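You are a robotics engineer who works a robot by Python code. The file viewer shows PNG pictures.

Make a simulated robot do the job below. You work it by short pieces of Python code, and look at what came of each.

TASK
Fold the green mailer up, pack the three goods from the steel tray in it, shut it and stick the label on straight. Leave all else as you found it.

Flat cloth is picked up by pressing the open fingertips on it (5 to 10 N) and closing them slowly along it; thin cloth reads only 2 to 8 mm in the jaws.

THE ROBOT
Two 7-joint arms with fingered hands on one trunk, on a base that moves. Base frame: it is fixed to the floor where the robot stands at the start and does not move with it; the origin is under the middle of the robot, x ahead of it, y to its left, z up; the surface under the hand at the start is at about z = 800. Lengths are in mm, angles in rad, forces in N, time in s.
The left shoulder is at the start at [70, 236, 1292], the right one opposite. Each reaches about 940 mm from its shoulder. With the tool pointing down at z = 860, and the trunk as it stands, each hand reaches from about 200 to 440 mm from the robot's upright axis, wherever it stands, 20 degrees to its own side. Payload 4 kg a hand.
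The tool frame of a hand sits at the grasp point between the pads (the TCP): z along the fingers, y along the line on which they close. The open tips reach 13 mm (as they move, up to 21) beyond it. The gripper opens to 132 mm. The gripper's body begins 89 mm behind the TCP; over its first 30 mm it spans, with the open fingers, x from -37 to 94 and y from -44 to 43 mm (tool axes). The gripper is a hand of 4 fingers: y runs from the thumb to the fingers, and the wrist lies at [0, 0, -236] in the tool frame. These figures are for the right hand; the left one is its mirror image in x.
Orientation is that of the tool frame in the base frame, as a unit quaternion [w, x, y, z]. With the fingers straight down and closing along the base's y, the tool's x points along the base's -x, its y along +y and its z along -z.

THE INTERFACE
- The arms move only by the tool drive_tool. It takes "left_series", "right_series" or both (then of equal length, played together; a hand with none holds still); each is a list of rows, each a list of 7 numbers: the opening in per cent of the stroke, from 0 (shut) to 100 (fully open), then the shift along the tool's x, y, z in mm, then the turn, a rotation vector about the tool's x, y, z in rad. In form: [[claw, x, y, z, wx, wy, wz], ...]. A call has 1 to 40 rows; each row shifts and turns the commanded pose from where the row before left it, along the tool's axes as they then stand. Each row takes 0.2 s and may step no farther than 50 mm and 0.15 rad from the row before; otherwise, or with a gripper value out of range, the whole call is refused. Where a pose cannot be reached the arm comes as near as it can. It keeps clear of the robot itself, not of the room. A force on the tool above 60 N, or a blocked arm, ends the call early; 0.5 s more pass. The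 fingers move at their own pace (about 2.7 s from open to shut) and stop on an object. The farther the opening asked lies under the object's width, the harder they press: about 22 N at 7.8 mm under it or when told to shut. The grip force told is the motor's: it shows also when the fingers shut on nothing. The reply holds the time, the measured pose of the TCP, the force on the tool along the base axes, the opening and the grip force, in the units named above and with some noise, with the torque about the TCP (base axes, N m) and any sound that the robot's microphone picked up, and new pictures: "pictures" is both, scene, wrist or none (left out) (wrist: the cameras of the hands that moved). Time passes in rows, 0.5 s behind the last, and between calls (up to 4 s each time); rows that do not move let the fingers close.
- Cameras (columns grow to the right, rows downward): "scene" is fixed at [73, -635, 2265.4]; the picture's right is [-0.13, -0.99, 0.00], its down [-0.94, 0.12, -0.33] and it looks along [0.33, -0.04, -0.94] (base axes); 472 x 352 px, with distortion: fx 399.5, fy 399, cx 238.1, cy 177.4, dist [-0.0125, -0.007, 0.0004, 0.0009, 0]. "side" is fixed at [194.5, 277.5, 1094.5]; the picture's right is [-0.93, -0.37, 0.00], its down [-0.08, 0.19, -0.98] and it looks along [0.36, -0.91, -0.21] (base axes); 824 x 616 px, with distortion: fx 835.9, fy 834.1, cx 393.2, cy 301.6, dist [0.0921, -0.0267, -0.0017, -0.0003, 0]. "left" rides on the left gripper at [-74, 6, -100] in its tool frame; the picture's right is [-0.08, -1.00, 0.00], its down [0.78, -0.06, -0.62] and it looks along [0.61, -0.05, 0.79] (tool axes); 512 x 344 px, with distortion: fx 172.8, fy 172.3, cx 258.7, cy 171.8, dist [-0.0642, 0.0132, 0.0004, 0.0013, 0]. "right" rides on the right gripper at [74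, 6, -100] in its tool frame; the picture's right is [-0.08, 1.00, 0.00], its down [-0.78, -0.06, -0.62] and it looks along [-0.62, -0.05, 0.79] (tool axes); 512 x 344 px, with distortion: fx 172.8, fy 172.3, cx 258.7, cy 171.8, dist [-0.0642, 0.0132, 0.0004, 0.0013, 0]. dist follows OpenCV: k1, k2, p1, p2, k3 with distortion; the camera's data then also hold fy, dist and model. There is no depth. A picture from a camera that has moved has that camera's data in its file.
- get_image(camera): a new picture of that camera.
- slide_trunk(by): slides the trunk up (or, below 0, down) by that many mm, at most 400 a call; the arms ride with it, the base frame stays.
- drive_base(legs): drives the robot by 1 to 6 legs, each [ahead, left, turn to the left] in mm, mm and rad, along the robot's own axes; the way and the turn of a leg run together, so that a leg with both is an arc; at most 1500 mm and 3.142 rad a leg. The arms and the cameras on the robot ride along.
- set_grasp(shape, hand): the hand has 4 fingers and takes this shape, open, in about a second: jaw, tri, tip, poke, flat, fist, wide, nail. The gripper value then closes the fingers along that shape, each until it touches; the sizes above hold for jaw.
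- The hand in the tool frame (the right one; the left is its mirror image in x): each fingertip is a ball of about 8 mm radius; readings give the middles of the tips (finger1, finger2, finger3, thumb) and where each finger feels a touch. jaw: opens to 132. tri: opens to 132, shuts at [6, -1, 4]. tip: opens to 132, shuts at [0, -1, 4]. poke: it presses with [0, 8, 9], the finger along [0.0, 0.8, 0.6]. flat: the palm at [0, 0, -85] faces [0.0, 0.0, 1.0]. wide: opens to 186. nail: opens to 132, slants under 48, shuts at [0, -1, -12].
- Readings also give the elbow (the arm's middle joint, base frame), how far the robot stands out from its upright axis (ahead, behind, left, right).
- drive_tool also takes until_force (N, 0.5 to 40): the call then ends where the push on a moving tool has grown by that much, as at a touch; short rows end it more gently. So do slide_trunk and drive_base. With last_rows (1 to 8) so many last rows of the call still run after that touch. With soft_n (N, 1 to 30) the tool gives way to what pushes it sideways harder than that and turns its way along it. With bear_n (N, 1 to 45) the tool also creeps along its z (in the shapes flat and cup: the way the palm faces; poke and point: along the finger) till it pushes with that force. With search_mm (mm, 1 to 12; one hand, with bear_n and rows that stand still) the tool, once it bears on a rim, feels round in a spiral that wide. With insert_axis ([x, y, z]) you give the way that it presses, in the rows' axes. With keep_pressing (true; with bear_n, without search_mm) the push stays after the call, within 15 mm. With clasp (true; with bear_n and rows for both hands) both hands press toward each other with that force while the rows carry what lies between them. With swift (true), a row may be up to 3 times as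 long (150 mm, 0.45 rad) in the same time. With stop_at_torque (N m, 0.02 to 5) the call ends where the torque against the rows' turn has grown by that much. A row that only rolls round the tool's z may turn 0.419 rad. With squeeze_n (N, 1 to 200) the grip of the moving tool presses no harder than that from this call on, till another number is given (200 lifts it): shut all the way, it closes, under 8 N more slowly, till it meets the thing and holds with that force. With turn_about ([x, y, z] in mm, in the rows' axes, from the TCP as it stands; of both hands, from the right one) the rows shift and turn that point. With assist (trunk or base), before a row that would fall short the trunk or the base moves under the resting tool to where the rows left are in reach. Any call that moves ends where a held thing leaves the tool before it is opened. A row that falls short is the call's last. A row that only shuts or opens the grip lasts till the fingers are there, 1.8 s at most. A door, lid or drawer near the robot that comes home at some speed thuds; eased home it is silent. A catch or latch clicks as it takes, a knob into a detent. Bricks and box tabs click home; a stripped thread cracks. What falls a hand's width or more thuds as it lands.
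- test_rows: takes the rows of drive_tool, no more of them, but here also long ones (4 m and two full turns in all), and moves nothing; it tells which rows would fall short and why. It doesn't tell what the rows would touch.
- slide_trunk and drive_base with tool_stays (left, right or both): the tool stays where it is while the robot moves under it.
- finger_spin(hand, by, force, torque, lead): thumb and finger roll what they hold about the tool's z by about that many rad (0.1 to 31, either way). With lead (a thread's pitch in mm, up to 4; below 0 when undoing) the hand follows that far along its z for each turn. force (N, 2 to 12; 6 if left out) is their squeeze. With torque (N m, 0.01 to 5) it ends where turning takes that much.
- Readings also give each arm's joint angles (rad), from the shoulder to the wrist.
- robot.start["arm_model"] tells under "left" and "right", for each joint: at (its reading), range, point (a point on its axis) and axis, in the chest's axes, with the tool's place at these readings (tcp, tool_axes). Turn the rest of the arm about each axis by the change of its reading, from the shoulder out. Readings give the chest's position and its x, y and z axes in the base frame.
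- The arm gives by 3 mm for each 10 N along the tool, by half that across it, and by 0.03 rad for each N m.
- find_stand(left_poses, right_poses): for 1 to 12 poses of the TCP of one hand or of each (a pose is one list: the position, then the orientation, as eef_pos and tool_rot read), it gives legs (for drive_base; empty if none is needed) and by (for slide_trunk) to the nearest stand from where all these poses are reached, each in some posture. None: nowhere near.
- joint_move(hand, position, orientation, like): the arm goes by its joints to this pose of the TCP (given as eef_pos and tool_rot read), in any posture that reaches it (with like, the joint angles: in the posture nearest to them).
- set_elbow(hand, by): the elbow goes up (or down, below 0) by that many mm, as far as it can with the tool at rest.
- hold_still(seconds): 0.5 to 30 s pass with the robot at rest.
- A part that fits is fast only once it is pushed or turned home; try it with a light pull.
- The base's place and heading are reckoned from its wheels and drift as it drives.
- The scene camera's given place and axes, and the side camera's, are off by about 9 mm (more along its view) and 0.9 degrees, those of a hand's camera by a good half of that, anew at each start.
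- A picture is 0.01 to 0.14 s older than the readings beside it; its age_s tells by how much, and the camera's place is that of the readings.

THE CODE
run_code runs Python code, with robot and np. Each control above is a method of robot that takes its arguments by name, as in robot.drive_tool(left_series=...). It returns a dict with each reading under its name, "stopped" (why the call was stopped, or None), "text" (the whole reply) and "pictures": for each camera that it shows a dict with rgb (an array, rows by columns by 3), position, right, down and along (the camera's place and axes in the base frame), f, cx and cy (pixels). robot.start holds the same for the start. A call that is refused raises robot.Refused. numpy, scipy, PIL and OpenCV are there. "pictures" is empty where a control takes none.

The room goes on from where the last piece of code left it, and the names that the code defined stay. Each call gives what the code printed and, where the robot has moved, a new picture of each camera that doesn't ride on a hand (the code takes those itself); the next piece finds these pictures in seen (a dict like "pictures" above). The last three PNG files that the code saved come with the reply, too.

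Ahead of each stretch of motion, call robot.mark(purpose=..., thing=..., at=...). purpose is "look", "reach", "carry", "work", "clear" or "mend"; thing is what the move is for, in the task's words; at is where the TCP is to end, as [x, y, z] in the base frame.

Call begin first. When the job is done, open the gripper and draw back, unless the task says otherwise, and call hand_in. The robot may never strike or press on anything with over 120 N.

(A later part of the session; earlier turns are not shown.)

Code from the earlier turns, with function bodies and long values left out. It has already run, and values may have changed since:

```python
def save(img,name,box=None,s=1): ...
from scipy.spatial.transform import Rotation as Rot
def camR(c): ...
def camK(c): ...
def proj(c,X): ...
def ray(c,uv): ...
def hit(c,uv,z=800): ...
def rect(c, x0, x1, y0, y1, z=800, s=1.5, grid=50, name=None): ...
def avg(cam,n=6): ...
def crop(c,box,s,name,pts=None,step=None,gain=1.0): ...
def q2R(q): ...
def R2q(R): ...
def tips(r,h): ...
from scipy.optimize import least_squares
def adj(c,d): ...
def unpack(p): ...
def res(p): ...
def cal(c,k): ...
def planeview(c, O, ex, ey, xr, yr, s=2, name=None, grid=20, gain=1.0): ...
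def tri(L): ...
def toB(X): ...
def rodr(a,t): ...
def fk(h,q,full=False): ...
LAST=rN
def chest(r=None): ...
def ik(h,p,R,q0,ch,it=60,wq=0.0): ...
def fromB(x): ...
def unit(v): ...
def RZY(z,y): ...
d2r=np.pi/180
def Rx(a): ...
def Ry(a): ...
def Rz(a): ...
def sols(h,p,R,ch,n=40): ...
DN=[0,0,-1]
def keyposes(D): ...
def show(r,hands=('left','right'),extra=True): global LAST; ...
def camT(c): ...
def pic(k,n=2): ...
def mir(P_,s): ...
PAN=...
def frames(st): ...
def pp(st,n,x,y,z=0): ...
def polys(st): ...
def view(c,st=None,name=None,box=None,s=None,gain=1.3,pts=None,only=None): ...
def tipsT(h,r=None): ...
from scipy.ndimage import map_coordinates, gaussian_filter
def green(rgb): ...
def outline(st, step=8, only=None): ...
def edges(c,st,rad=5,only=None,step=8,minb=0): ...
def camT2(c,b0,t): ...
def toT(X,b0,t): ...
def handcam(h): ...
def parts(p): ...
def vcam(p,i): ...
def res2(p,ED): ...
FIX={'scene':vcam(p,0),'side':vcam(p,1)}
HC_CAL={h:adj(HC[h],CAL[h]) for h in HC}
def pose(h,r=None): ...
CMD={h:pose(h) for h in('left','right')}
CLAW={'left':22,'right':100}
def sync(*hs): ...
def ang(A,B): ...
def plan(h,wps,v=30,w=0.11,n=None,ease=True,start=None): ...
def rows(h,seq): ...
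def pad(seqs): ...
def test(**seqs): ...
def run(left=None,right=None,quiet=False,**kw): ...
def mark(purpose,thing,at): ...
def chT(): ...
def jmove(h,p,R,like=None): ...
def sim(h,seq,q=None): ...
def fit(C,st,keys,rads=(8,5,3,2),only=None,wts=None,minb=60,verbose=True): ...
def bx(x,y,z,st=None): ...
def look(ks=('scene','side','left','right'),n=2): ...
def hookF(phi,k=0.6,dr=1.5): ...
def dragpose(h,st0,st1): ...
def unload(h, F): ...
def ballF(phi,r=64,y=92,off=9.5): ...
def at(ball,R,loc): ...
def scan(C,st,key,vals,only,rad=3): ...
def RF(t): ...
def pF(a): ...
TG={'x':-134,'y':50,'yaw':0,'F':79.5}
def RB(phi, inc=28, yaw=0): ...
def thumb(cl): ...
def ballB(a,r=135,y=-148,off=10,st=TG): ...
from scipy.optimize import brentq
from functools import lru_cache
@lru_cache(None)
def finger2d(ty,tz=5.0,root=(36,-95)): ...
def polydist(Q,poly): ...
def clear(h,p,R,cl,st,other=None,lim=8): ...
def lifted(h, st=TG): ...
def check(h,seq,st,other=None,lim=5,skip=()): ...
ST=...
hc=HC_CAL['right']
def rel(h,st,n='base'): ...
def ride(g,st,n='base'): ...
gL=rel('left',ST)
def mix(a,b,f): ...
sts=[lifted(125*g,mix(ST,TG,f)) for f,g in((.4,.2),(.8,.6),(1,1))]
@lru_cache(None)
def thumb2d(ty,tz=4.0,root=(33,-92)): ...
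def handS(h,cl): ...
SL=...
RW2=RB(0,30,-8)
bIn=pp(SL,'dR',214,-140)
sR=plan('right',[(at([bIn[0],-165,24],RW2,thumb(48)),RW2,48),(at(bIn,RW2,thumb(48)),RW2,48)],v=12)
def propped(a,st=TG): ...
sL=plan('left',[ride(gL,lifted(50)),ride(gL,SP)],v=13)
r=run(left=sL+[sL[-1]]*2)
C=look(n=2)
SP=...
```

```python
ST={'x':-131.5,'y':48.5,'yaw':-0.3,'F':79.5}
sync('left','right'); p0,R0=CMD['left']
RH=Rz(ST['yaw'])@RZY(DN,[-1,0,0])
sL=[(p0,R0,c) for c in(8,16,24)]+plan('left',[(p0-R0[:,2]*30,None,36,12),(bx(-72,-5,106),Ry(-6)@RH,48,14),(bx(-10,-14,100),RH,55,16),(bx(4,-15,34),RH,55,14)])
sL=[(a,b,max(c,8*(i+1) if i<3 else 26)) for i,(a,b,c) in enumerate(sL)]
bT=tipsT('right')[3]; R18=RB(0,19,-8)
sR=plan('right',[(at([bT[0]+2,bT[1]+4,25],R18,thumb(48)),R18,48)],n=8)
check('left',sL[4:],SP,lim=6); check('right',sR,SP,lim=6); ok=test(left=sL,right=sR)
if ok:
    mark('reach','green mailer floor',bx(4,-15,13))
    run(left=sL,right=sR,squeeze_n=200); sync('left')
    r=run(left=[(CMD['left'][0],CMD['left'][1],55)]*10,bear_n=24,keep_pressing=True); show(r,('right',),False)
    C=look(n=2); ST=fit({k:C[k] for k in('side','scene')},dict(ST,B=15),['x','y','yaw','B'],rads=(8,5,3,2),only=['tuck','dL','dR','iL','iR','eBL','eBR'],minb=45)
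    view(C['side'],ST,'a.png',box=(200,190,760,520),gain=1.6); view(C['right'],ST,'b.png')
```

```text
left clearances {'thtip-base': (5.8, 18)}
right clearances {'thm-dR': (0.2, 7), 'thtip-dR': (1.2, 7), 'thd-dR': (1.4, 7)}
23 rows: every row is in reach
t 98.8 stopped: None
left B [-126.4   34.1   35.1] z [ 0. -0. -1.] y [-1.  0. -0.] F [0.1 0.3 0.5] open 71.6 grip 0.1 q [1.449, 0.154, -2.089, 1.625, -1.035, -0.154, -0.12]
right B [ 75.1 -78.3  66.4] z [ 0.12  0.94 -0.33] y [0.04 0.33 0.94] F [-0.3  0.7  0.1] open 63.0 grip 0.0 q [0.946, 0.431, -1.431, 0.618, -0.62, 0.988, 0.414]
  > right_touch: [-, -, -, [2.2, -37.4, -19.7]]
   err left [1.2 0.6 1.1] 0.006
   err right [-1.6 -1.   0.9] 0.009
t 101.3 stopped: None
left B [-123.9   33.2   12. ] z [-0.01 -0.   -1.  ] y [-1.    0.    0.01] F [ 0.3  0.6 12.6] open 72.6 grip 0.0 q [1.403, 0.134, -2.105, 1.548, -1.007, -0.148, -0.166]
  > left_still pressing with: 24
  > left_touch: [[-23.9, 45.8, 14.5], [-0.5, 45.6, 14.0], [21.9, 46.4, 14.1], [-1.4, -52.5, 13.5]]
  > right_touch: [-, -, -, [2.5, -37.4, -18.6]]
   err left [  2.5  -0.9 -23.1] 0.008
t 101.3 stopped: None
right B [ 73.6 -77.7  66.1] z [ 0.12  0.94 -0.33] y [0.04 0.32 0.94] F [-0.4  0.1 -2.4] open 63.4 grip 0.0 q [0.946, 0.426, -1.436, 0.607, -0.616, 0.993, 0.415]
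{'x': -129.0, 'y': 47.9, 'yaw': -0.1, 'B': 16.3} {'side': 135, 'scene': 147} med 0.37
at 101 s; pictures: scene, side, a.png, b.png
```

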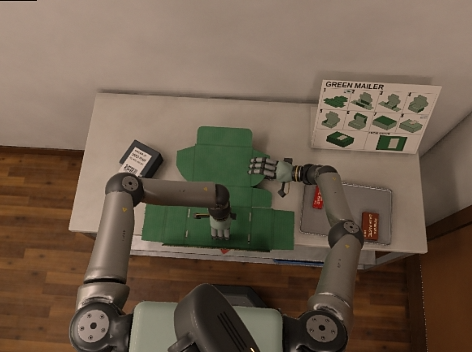

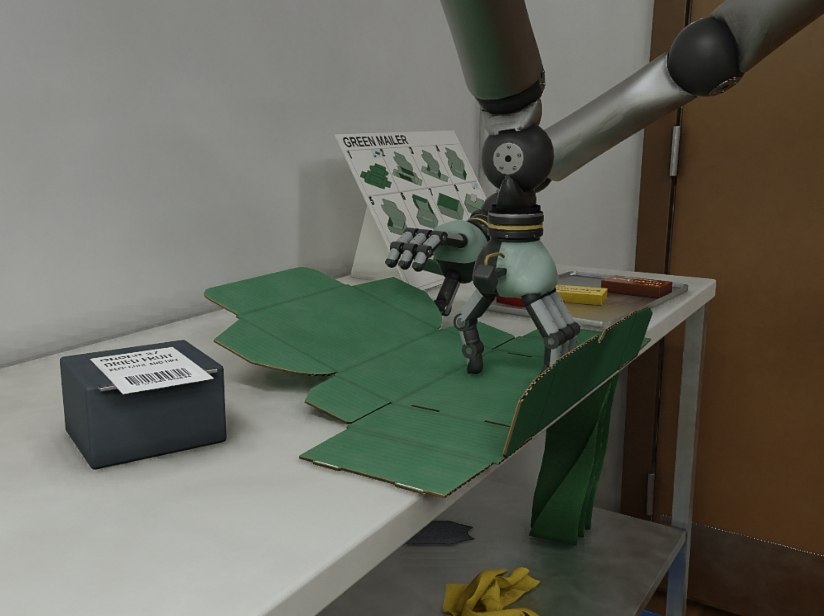

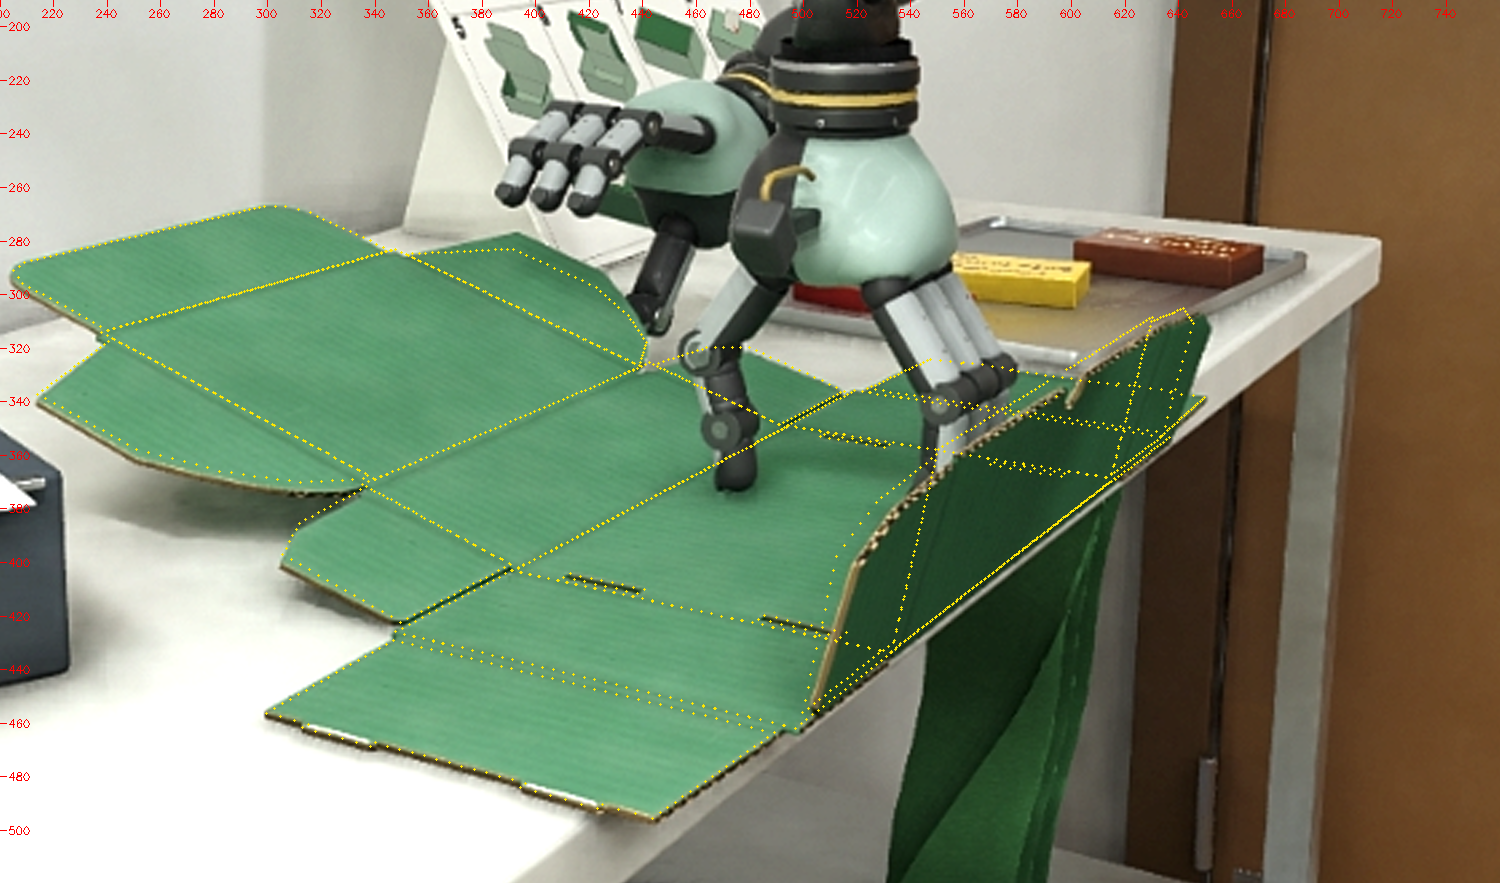

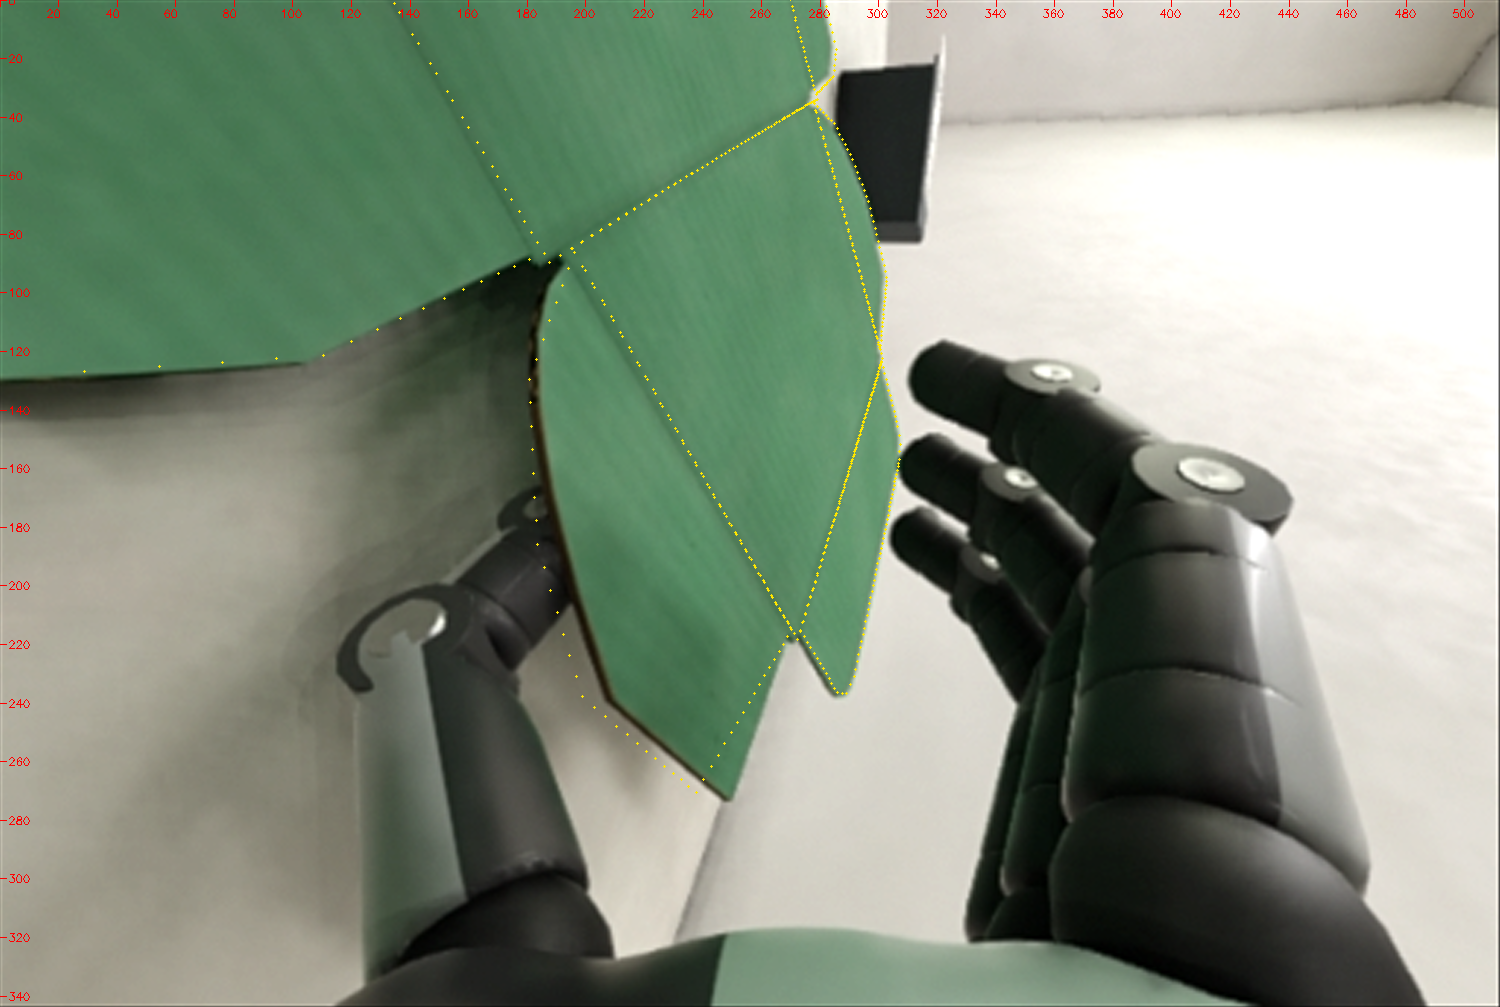

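```python
ST=fit({k:C[k] for k in('side','left')},dict(ST,F=76),['F'],rads=(5,3,2),only=['F','eFL','eFR'],minb=45)
def poseB(a,cl,inc,tw,r=137,y=-134,off=10.5):
    # hand set in the wall's own frame: inc = slope over the panel, tw = lag of the roll
    Rp=Rz(ST['yaw'])@rodr([0,-1,0],a*d2r); z=np.array([np.sin(6*d2r),np.cos(inc*d2r),-np.sin(inc*d2r)]); R0=RZY(z,[0,0,1]); R=Rp@rodr(R0[:,2],tw*d2r)@R0
    return (at(ballB(a,r,y,off,ST),R,thumb(cl)),R,cl)
def pB(a): return poseB(a,np.interp(a,[16,60,100,128],[48,34,22,12]),np.interp(a,[16,50,137],[19,12,4]),np.interp(a,[16,60,137],[14,16,10]))
A1=[19,24,31,39,47,55,63,71,78,82]
s1=[pB(a) for a in A1]; print(s1[0][0]-CMD['right'][0],ang(s1[0][1],CMD['right'][1]))
check('right',s1,[dict(ST,B=a) for a in A1],(pose('left')[0],pose('left')[1],55),lim=12)
check('left',[(pose('left')[0],pose('left')[1],55)],dict(ST,B=85),lim=15,skip=('base','table'))
A2=[90,98,106,114,122,129,135,138]; s2=[pB(a) for a in A2]
pH2=bx(2,243,13)
check('right',s2,[dict(ST,B=a) for a in A2],lim=12); check('left',[(pH2,RH,55)]*8,[dict(ST,B=a) for a in A2],lim=15,skip=('table','-iL','-sL','-oL'))
test(right=s1+s2)
```

```text
{'F': 72.8} {'side': 72, 'left': 0} med 1.39
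[ 3.17 -1.77  8.44] 0.12057119889410679
right clearances {'thm-dR': (0.0, 0), 'thtip-dR': (0.2, 1), 'thd-dR': (0.8, 0), 'thp-dR': (10.9, 0)}
left clearances {'thm-B': (5.7, 0), 'thp-B': (12.0, 0), 'thd-B': (13.5, 0), 'thm-lid': (13.9, 0), 'thp-lid': (14.2, 0)}
right clearances {'j6-tray': (-13.5, 7), 'cam-iR': (-9.9, 7), 'cam-table': (-7.9, 7), 'thtip-dR': (0.4, 4), 'thd-dR': (2.9, 0), 'cam-sR': (5.0, 7), 'wrist-tray': (7.0, 7), 'thm-dR': (9.0, 0), 'f3tip-dR': (9.3, 5), 'cam-oR': (11.6, 7)}
left clearances {'box-dL': (8.6, 4)}
18 rows: every row is in reach
at 101 s; pictures: scene, side
```

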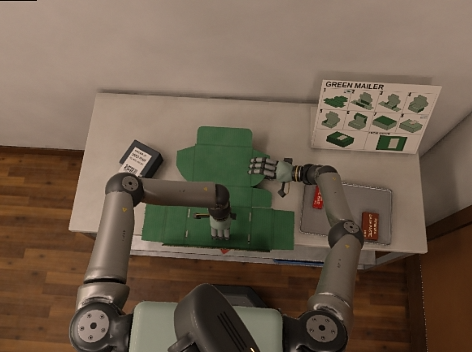

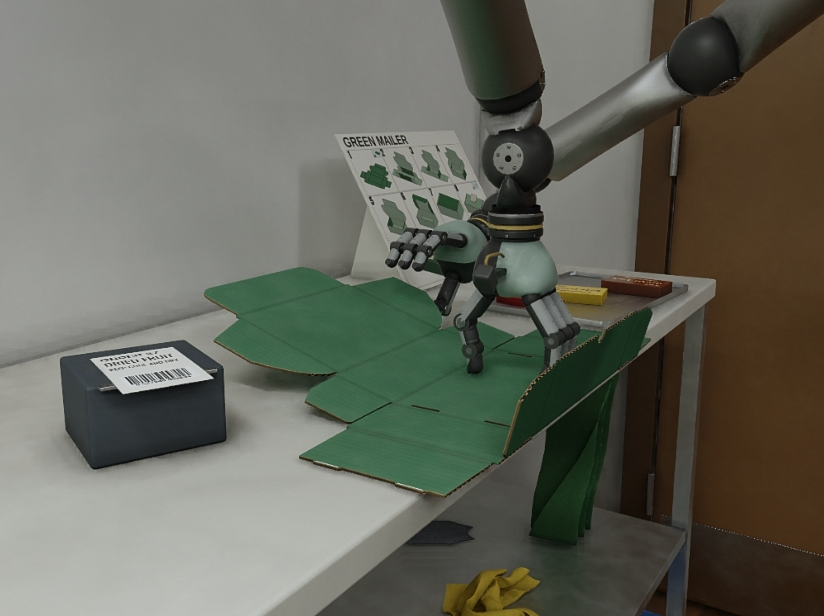

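```python
def outline(st,step=8,only=None):
    out=[]
    for n,v in PAN.items():
        if n=='base' or (only and n not in only): continue
        P_=np.array(v[3],float); hp,ax=v[1],v[2]
        kids=[(w[1],w[2],k) for k,w in PAN.items() if w[0]==n]+[(hp,ax,n)]
        for a,b in zip(P_,np.roll(P_,-1,0)):
            L=np.linalg.norm(b-a)
            if L<14: continue
            hinge=[k for q,x,k in kids if (abs(x[1])>0 and abs(a[0]-q[0])<.6 and abs(b[0]-q[0])<.6) or (abs(x[0])>0 and abs(a[1]-q[1])<.6 and abs(b[1]-q[1])<.6)]
            if hinge and abs(st.get(hinge[0],0))<35: continue
            for t in np.arange(4,L-3,step): out.append((n,a+(b-a)*t/L,(b-a)/L))
    return out
def hidden(c,X,Fr,own):
    o=np.asarray(c['position']); hid=np.zeros(len(X),bool)
    for n,v in PAN.items():
        R,t=Fr[n]; a=(o-t)@R+[0,0,1]; b=(X-t)@R+[0,0,1]; s=a[2]/(a[2]-b[:,2]+1e-9); q=a+(b-a)*s[:,None]
        hid|=(s>0)&((1-s)*np.linalg.norm(b-a,axis=1)>7)&(polydist(q,v[3])==0)&(own!=n)
    for h in('left','right'):
        nm,Q,rad=handS(h,CLAW[h]); p_,R_=pose(h); W=p_+Q@R_.T; d=X-o; L=np.linalg.norm(d,axis=1); d=d/L[:,None]
        keep=np.linalg.norm(W-o,axis=1)>rad+3; W=W[keep]; rad=rad[keep]
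        tt=d@(W-o).T; dd=np.sqrt(np.maximum(((W-o)**2).sum(1)-tt**2,0)); hid|=((tt>0)&(tt<L[:,None])&(dd<rad+2)).any(1)
    return hid
def edges(c,st,rad=5,only=None,step=8,minb=0):
    g,f=green(c['rgb']); Fr=frames(st); O=outline(st,step,only); H,W=g.shape; res_=[]
    if not O: return res_
    zs=[0 if (np.asarray(c['position'])-Fr[n][1])@Fr[n][0][:,2]>-1 else -2 for n,p,t in O]
    X=np.array([Fr[n][0]@np.r_[p,z]+Fr[n][1] for (n,p,t),z in zip(O,zs)]); Tn=np.array([Fr[n][0]@np.r_[t,0] for n,p,t in O])
    hid=hidden(c,X,Fr,np.array([o[0] for o in O]))
    u=proj(c,X); u2=proj(c,X+Tn); ss=np.arange(-rad-2,rad+2.01,.25)
    for (n,p,t),a,b,z,hd in zip(O,u,u2,zs,hid):
        if hd or not(rad+3<a[0]<W-rad-3 and rad+3<a[1]<H-rad-3): continue
        d=b-a; nn=np.array([-d[1],d[0]])/np.linalg.norm(d); q=a+ss[:,None]*nn
        gv=map_coordinates(g,[q[:,1],q[:,0]],order=1); fv=np.array([map_coordinates(f[...,k],[q[:,1],q[:,0]],order=1) for k in range(3)]).T
        if gv[:4].mean()<gv[-4:].mean(): gv=gv[::-1]; fv=fv[::-1]; nn=-nn
        if gv[:4].mean()<.10: continue
        if gv[-4:].mean()>.10:
            w=np.maximum(0,min(gv[:4].mean(),gv[-4:].mean())-.05-gv)
            if w.max()>.03 and (w>0).sum()<26: res_.append((n,np.r_[p,-1],a+(w@ss/w.sum())*nn,nn))
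            continue
        if gv[-4:].mean()>.035 or fv[-4:].mean()<minb: continue
        k=fv[-4:,1].mean()/fv[-4:,0].mean(); sg=fv[:,1]-k*fv[:,0]; hi=sg[:6].mean(); i=np.argmax(sg<hi/2)
        if i<7 or i>len(ss)-7 or (sg[i+5:]>hi/2).any(): continue
        s_=ss[i-1]+.25*(sg[i-1]-hi/2)/(sg[i-1]-sg[i]); res_.append((n,np.r_[p,z],a+s_*nn,nn))
    return res_
def fit(C,st,keys,rads=(8,5,3,2),only=None,wts=None,minb=45,verbose=True):
    st=dict(st); x0=np.array([st.get(k,0) for k in keys],float); x=x0.copy()
    for rad in rads:
        ED={k:edges(c,st,rad*(1 if k in FIX else 1.5),only=only,minb=minb,step=5) for k,c in C.items()}
        def rs(x):
            s2=dict(st); s2.update(zip(keys,x)); Fr=frames(s2); r=list((x-x0)/15)
            for k,e in ED.items():
                if not e: continue
                X=np.array([Fr[a[0]][0]@a[1]+Fr[a[0]][1] for a in e])
                r+=list(((proj(C[k],X)-np.array([a[2] for a in e]))*np.array([a[3] for a in e])).sum(1)*(wts or {}).get(k,1 if k in FIX else .25))
            return np.array(r)
        so=least_squares(rs,x,loss='cauchy',f_scale=max(.5,rad/4)); x=so.x; st.update(zip(keys,map(float,x)))
    if verbose: print({k:round(st[k],1) for k in keys},{k:len(e) for k,e in ED.items()},'med',np.median(abs(so.fun)).round(2))
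    return st
ST=fit({k:C[k] for k in('side','scene')},dict(ST,F=74),['x','y','yaw','F','B','dR','lid'],rads=(4,3,2))
mark('work','green mailer back wall',s1[-1][0]); r=run(right=s1+[s1[-1]]*3); show(r,('left',),False)
C=look(n=2); ST=fit({k:C[k] for k in('side','scene')},dict(ST,B=80),['x','y','yaw','F','B','dR','lid'],rads=(8,5,3,2))
view(C['side'],ST,'a.png',box=(200,20,760,520),gain=1.6); view(C['right'],ST,'b.png')
```

```text
{'x': -129.9, 'y': 47.8, 'yaw': -0.1, 'F': 75.0, 'B': 13.4, 'dR': 10.0, 'lid': 4.0} {'side': 379, 'scene': 402} med 0.41
Traceback (most recent call last):
  File "code47", line 62, in <module>
    mark('work','green mailer back wall',s1[-1][0]); r=run(right=s1+[s1[-1]]*3); show(r,('left',),False)
                                                       ~~~^^^^^^^^^^^^^^^^^^^^^
  File "code18", line 36, in run
    r=robot.drive_tool(**{h+'_series':rows(h,s[a:a+40]) for h,s in seqs.items()},**kw)
Refused: row 8 steps farther than a row can; nothing moved
at 101 s; pictures: scene, side
```

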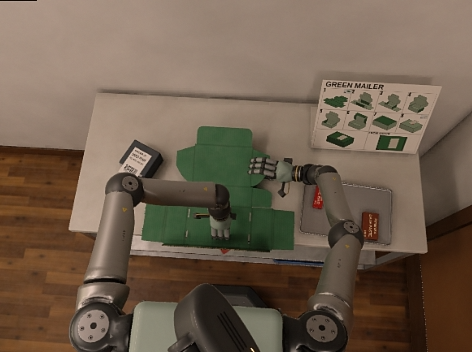

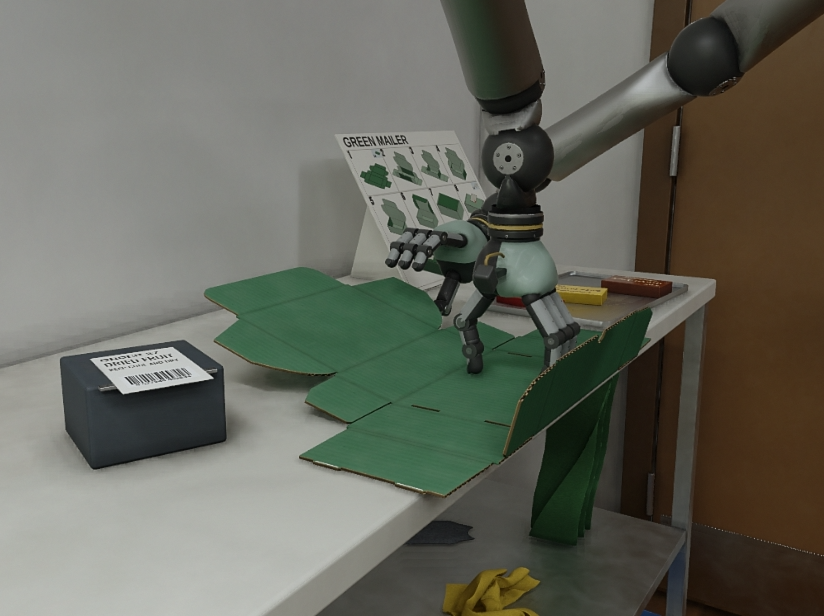

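```python
def fine(h,seq,v=45,w=.14):
    out=[]; p0,R0=CMD[h]; c0=CLAW[h]
    for p1,R1,c1 in seq:
        n=int(max(1,np.ceil(np.linalg.norm(p1-p0)/v),np.ceil(ang(R0,R1)/w))); rv=Rot.from_matrix(R0.T@R1).as_rotvec()
        for i in range(1,n+1): out.append((p0+(p1-p0)*i/n,R0@Rot.from_rotvec(rv*i/n).as_matrix(),c0+(c1-c0)*i/n))
        p0,R0,c0=p1,R1,c1
    return out
s1=fine('right',[pB(a) for a in (19,24,30,36,42,48,54,60,66,72,77,80)])
r=run(right=s1+[s1[-1]]*3); show(r,('left',),False)
C=look(n=2); ST=fit({k:C[k] for k in('side','scene')},dict(ST,B=76),['x','y','yaw','F','B','dR','lid'],rads=(8,5,3,2))
view(C['side'],ST,'a.png',box=(200,20,760,520),gain=1.6); view(C['right'],ST,'b.png')
```

```text
t 104.8 stopped: None
right B [-45.5 -87.7 141.9] z [0.18 0.98 0.07] y [-0.9   0.13  0.43] F [ 1.7 -1.3 -0.1] open 35.6 grip 0.1 q [0.564, 0.812, -1.236, 1.311, -0.086, 1.016, -0.41]
  > left_still pressing with: 24
  > left_touch: [[-23.4, 45.8, 13.7], [-0.4, 46.2, 13.8], [22.0, 45.9, 14.0], [-1.4, -52.2, 13.8]]
  > right_touch: [-, -, -, [2.6, -20.1, 3.4]]
   err right [-1.9 -1.  -2. ] 0.002
t 104.8 stopped: None
left B [-124.1   33.    12. ] z [-0.01 -0.   -1.  ] y [-1.    0.    0.01] F [-0.3  2.  24.5] open 72.7 grip 0.1 q [1.403, 0.133, -2.107, 1.546, -1.005, -0.15, -0.168]
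{'x': -130.5, 'y': 47.4, 'yaw': -0.2, 'F': 75.3, 'B': 75.6, 'dR': 7.2, 'lid': 7.4} {'side': 390, 'scene': 337} med 0.46
at 105 s; pictures: scene, side, a.png, b.png
```

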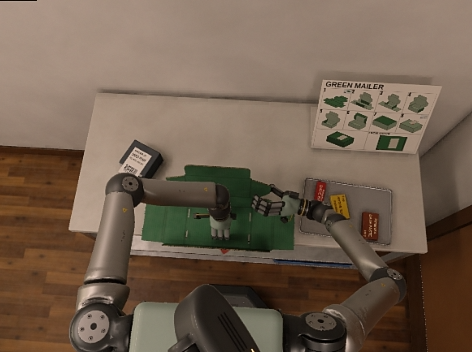

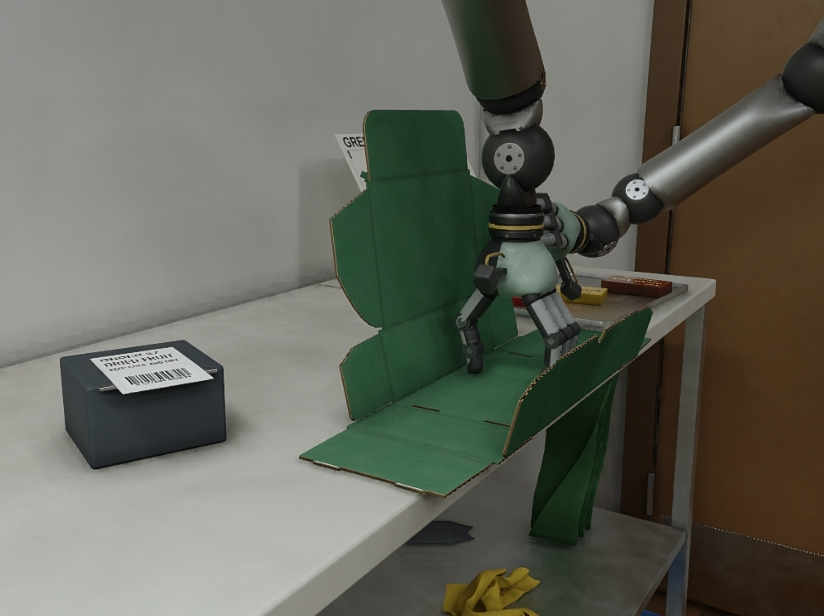

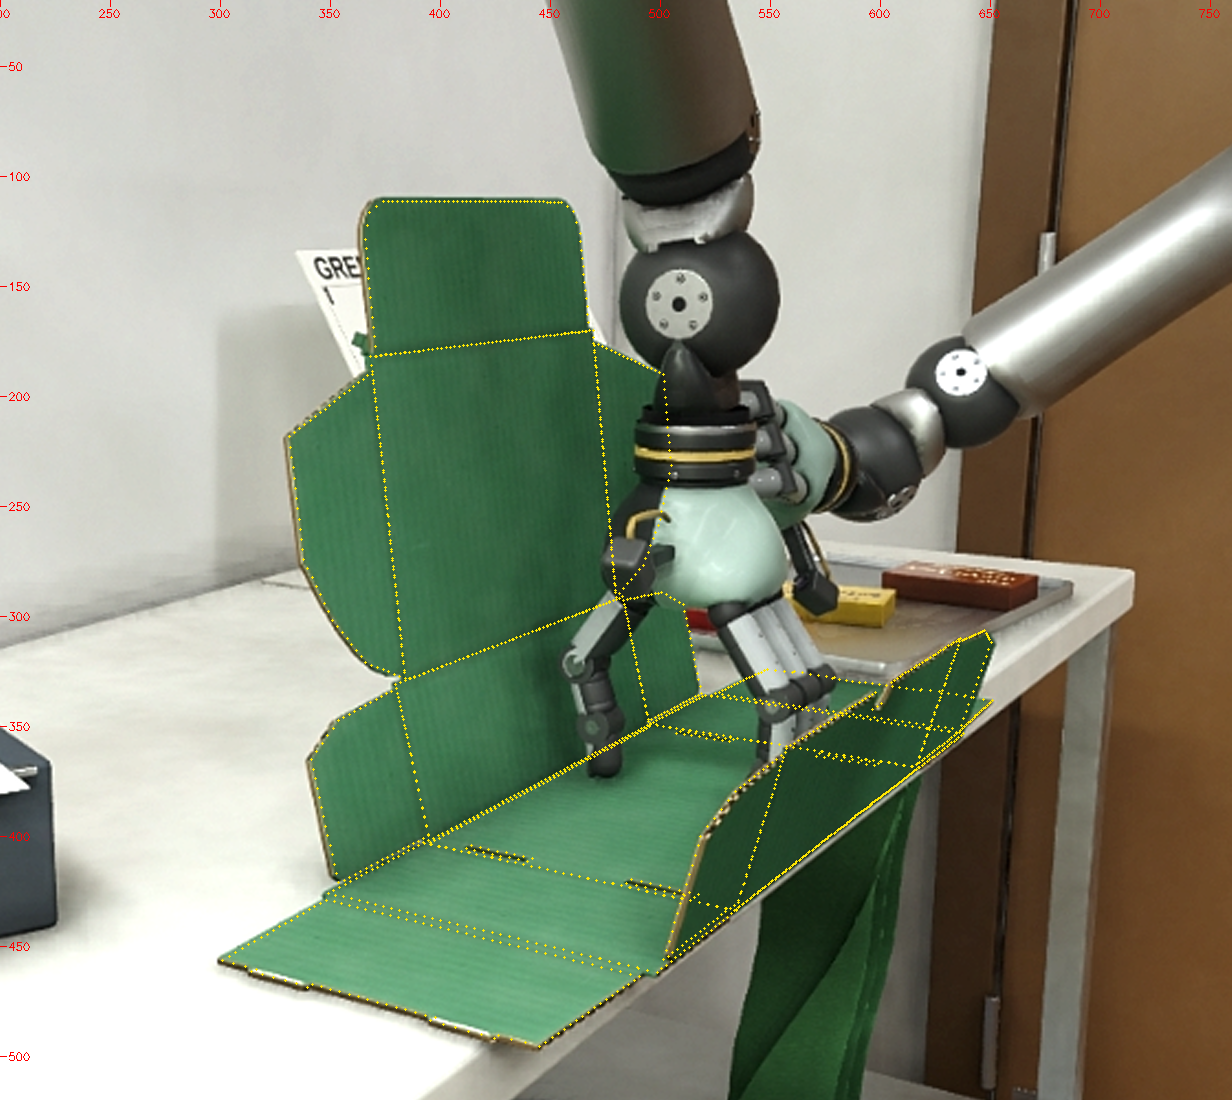

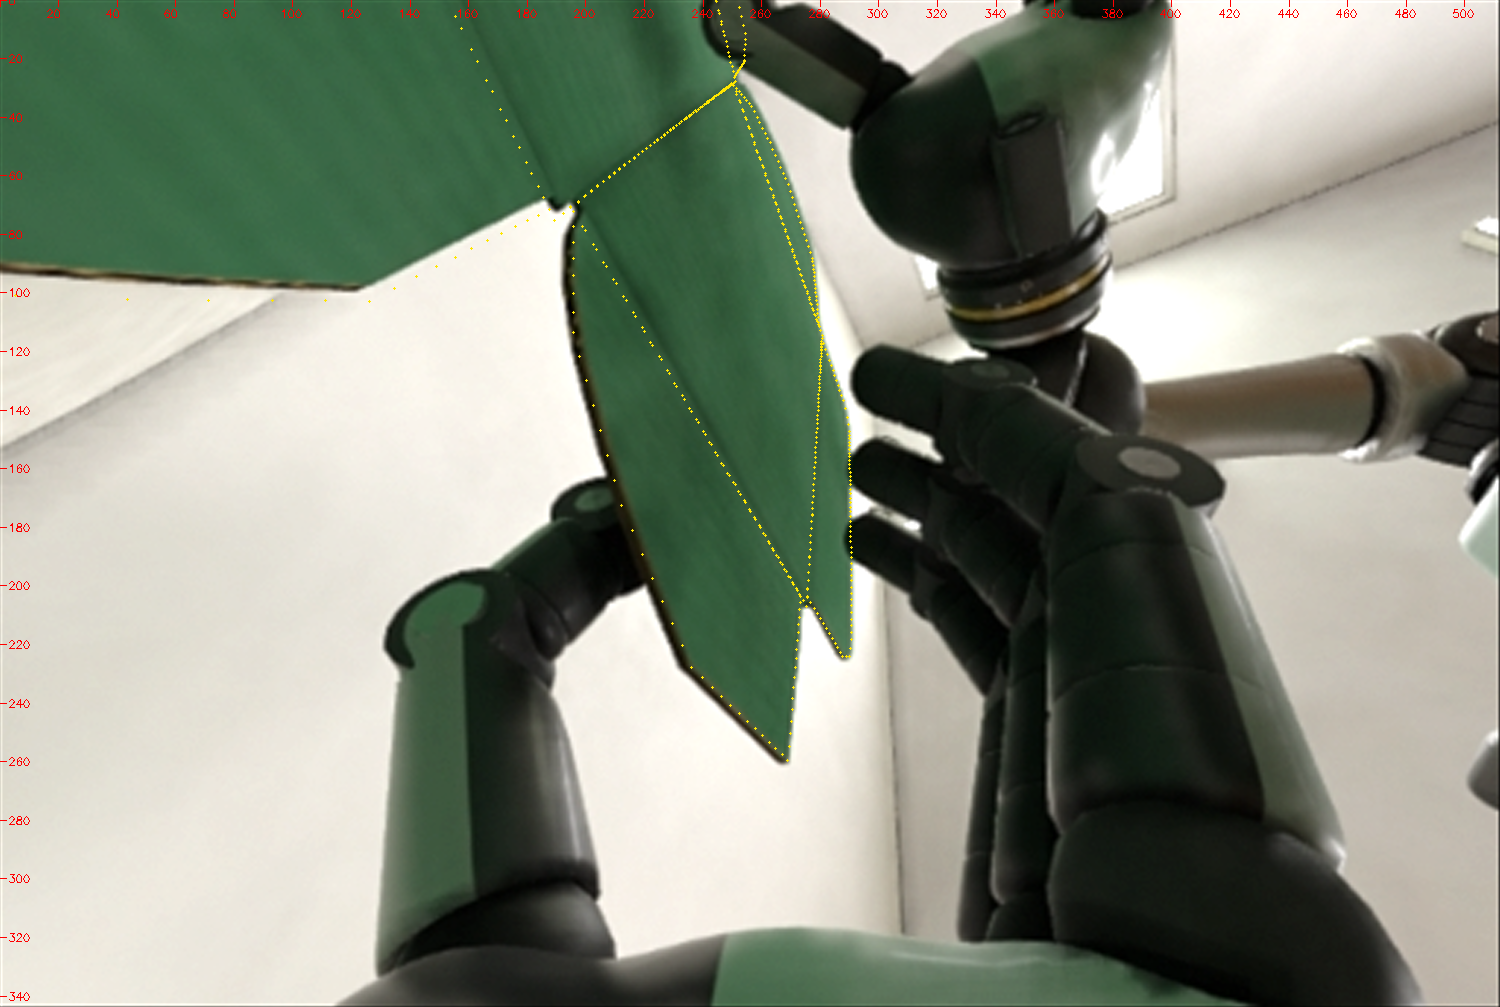

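```python
def poseB(a,cl,inc,tw,tx=6,r=137,y=-134,off=10.5):
    Rp=Rz(ST['yaw'])@rodr([0,-1,0],a*d2r); z=np.array([np.sin(tx*d2r),np.cos(inc*d2r)*np.cos(tx*d2r),-np.sin(inc*d2r)]); R0=RZY(z,[0,0,1]); R=Rp@rodr(R0[:,2],tw*d2r)@R0
    return (at(ballB(a,r,y,off,ST),R,thumb(cl)),R,cl)
def pB(a): return poseB(a,np.interp(a,[16,60,100,128],[48,34,24,16]),np.interp(a,[16,50,137],[19,12,4]),np.interp(a,[16,60,137],[14,16,14]),np.interp(a,[70,137],[6,-24]),r=np.interp(a,[80,130],[137,143]))
A2=[90,98,106,114,122,129,135,138]
check('right',[pB(a) for a in A2],[dict(ST,B=a-4,lid=8) for a in A2],lim=14)
sR=fine('right',[pB(a) for a in (77,71,64,57,50,44,40,38)])
RH=Rz(ST['yaw'])@RZY(DN,[-1,0,0]); pH2=bx(2,245,13)
unload('left',[0,0,22]); p0=pose('left')[0]
sL=plan('left',[(p0+[0,0,10],None,55,10),(bx(2,120,34),RH,55,30),(bx(2,235,32),RH,55,30),(pH2+[0,0,9],RH,55,10)])
check('left',sL[2:],dict(ST,B=38),lim=10); check('left',[(pH2,RH,55)]*8,[dict(ST,B=a-4,lid=8) for a in A2],lim=15,skip=('table','-iL','-sL','-oL'))
test(right=sR+[pB(a) for a in [50,65,80]+A2]); test(left=sL)
```

```text
right clearances {'f2m-eFR': (0.4, 7), 'thtip-dR': (1.9, 0), 'f2p-eFR': (3.0, 7), 'f1p-eFR': (3.4, 7), 'thd-dR': (5.0, 0), 'f1m-eFR': (6.2, 7), 'f3tip-dR': (10.0, 5), 'f3m-eFR': (11.6, 7), 'f3tip-lid': (12.9, 6), 'thm-dR': (13.2, 0), 'f3d-dR': (13.9, 5)}
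left clearances {'thtip-base': (7.3, 0), 'f1tip-base': (7.7, 0), 'f2tip-base': (7.8, 0), 'f3tip-base': (7.8, 0), 'f1tip-iL': (9.0, 12), 'f2tip-iL': (9.0, 12), 'f3tip-iL': (9.0, 12), 'thtip-iL': (9.0, 12), 'thtip-table': (9.3, 0), 'f1tip-table': (9.7, 0), 'f2tip-table': (9.8, 0), 'f3tip-table': (9.8, 0)}
left clearances {'box-dL': (10.6, 4)}
19 rows: every row is in reach
15 rows: every row is in reach
at 105 s; pictures: scene, side
```

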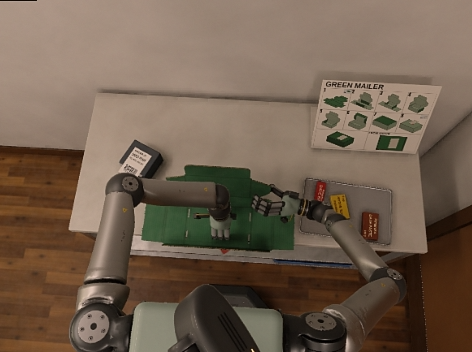

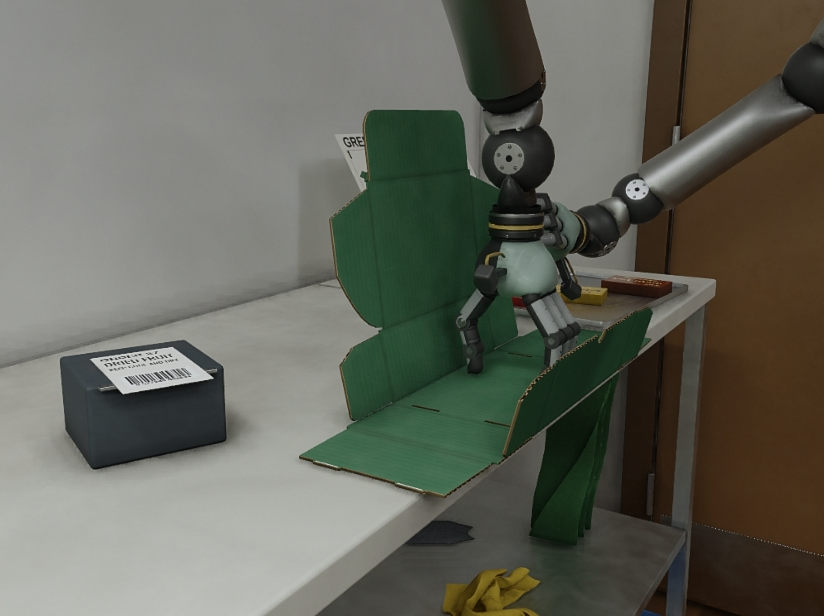

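```python
mark('work','green mailer back wall',sR[-1][0]); r=run(right=sR+[sR[-1]]*2)
mark('reach','green mailer side panel',pH2); run(left=sL); sync('left')
r=run(left=[(CMD['left'][0],CMD['left'][1],55)]*5,bear_n=20,keep_pressing=True)
C=look(('side','scene'),1); ST=fit(C,dict(ST,B=35,lid=3,dR=3),['x','y','yaw','B','lid'],rads=(8,5,3,2))
if 'left_touch' in r['text'] and abs(ST['y']-47.4)<5 and abs(ST['x']+130.5)<5:
    s2=fine('right',[pB(a) for a in (41,47,54,61,68,75,82,89,96,103,110,116,122,127,130)])
    mark('work','green mailer back wall',s2[-1][0]); r=run(right=s2+[s2[-1]]*3); show(r,('left',),False)
    C=look(n=2); ST=fit({k:C[k] for k in('side','scene')},dict(ST,B=126,lid=8,dR=7),['x','y','yaw','F','B','dR','lid'],rads=(8,5,3,2))
view(C['side'],ST,'a.png',box=(200,120,824,520),gain=1.6); view(C['scene'],ST,'b.png',box=(110,150,360,300),gain=1.5)
```

```text
t 107.4 stopped: None
right B [ 43.6 -82.7 109.7] z [ 0.24  0.96 -0.13] y [-0.36  0.21  0.91] F [ 0.4 -0.1 -0.6] open 54.3 grip 0.0 q [0.717, 0.648, -1.173, 1.031, -0.429, 0.887, 0.143]
  > left_still pressing with: 24
  > left_touch: [[-24.0, 46.4, 13.4], [-1.4, 45.9, 13.8], [22.6, 46.4, 13.5], [-1.0, -51.8, 12.7]]
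  > right_touch: [-, -, -, [2.4, -29.2, 0.8]]
   err right [-4.4  0.6  0.5] 0.01
t 110.7 stopped: None
left B [-128.4  292.9   24.3] z [ 0.01 -0.01 -1.  ] y [-1.    0.01 -0.01] F [0.3 0.9 0.3] open 72.2 grip 0.0 q [1.47, 0.829, -2.168, 1.81, -0.913, -0.223, -0.663]
   err left [-0.7  0.5  2.3] 0.015
t 112.1 stopped: None
left B [-127.4  292.9   12.2] z [-0.01  0.   -1.  ] y [-1.    0.01  0.01] F [ 0.2  1.5 11.2] open 71.7 grip 0.1 q [1.44, 0.798, -2.166, 1.756, -0.908, -0.204, -0.674]
  > left_still pressing with: 20
  > left_touch: [[-22.7, 46.4, 13.4], [0.2, 44.7, 14.9], [23.7, 46.0, 14.4], [-0.7, -51.3, 12.6]]
  > right_touch: [-, -, -, [1.6, -28.2, 1.2]]
   err left [  1.   -0.  -12.1] 0.023
{'x': -133.2, 'y': 49.2, 'yaw': -0.8, 'B': 37.4, 'lid': 1.9} {'side': 329, 'scene': 413} med 0.46
t 115.8 stopped: None
right B [-164.5  -86.2  107.3] z [ 0.3   0.93 -0.22] y [-0.86  0.17 -0.47] F [1.7 0.2 1.4] open 20.8 grip 0.1 q [0.496, 1.108, -1.485, 1.836, 0.122, 0.48, -1.401]
  > left_still pressing with: 20
  > left_touch: [[-23.2, 41.8, 13.5], [-0.6, 45.1, 14.4], [23.4, 47.2, 14.2], [0.3, -47.6, 13.0]]
  > right_touch: [-, -, -, [-1.9, -13.6, 4.3]]
   err right [-5.  -1.3  0.7] 0.008
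t 115.8 stopped: None
left B [-127.7  293.8   12.6] z [-0.  0. -1.] y [-1.    0.01  0.  ] F [-1.5  0.7 19. ] open 68.2 grip 0.4 q [1.438, 0.798, -2.166, 1.756, -0.904, -0.206, -0.672]
{'x': -139.7, 'y': 40.0, 'yaw': 1.2, 'F': 76.7, 'B': 109.2, 'dR': 37.5, 'lid': 28.5} {'side': 72, 'scene': 92} med 0.97
at 116 s; pictures: scene, side, a.png, b.png
```

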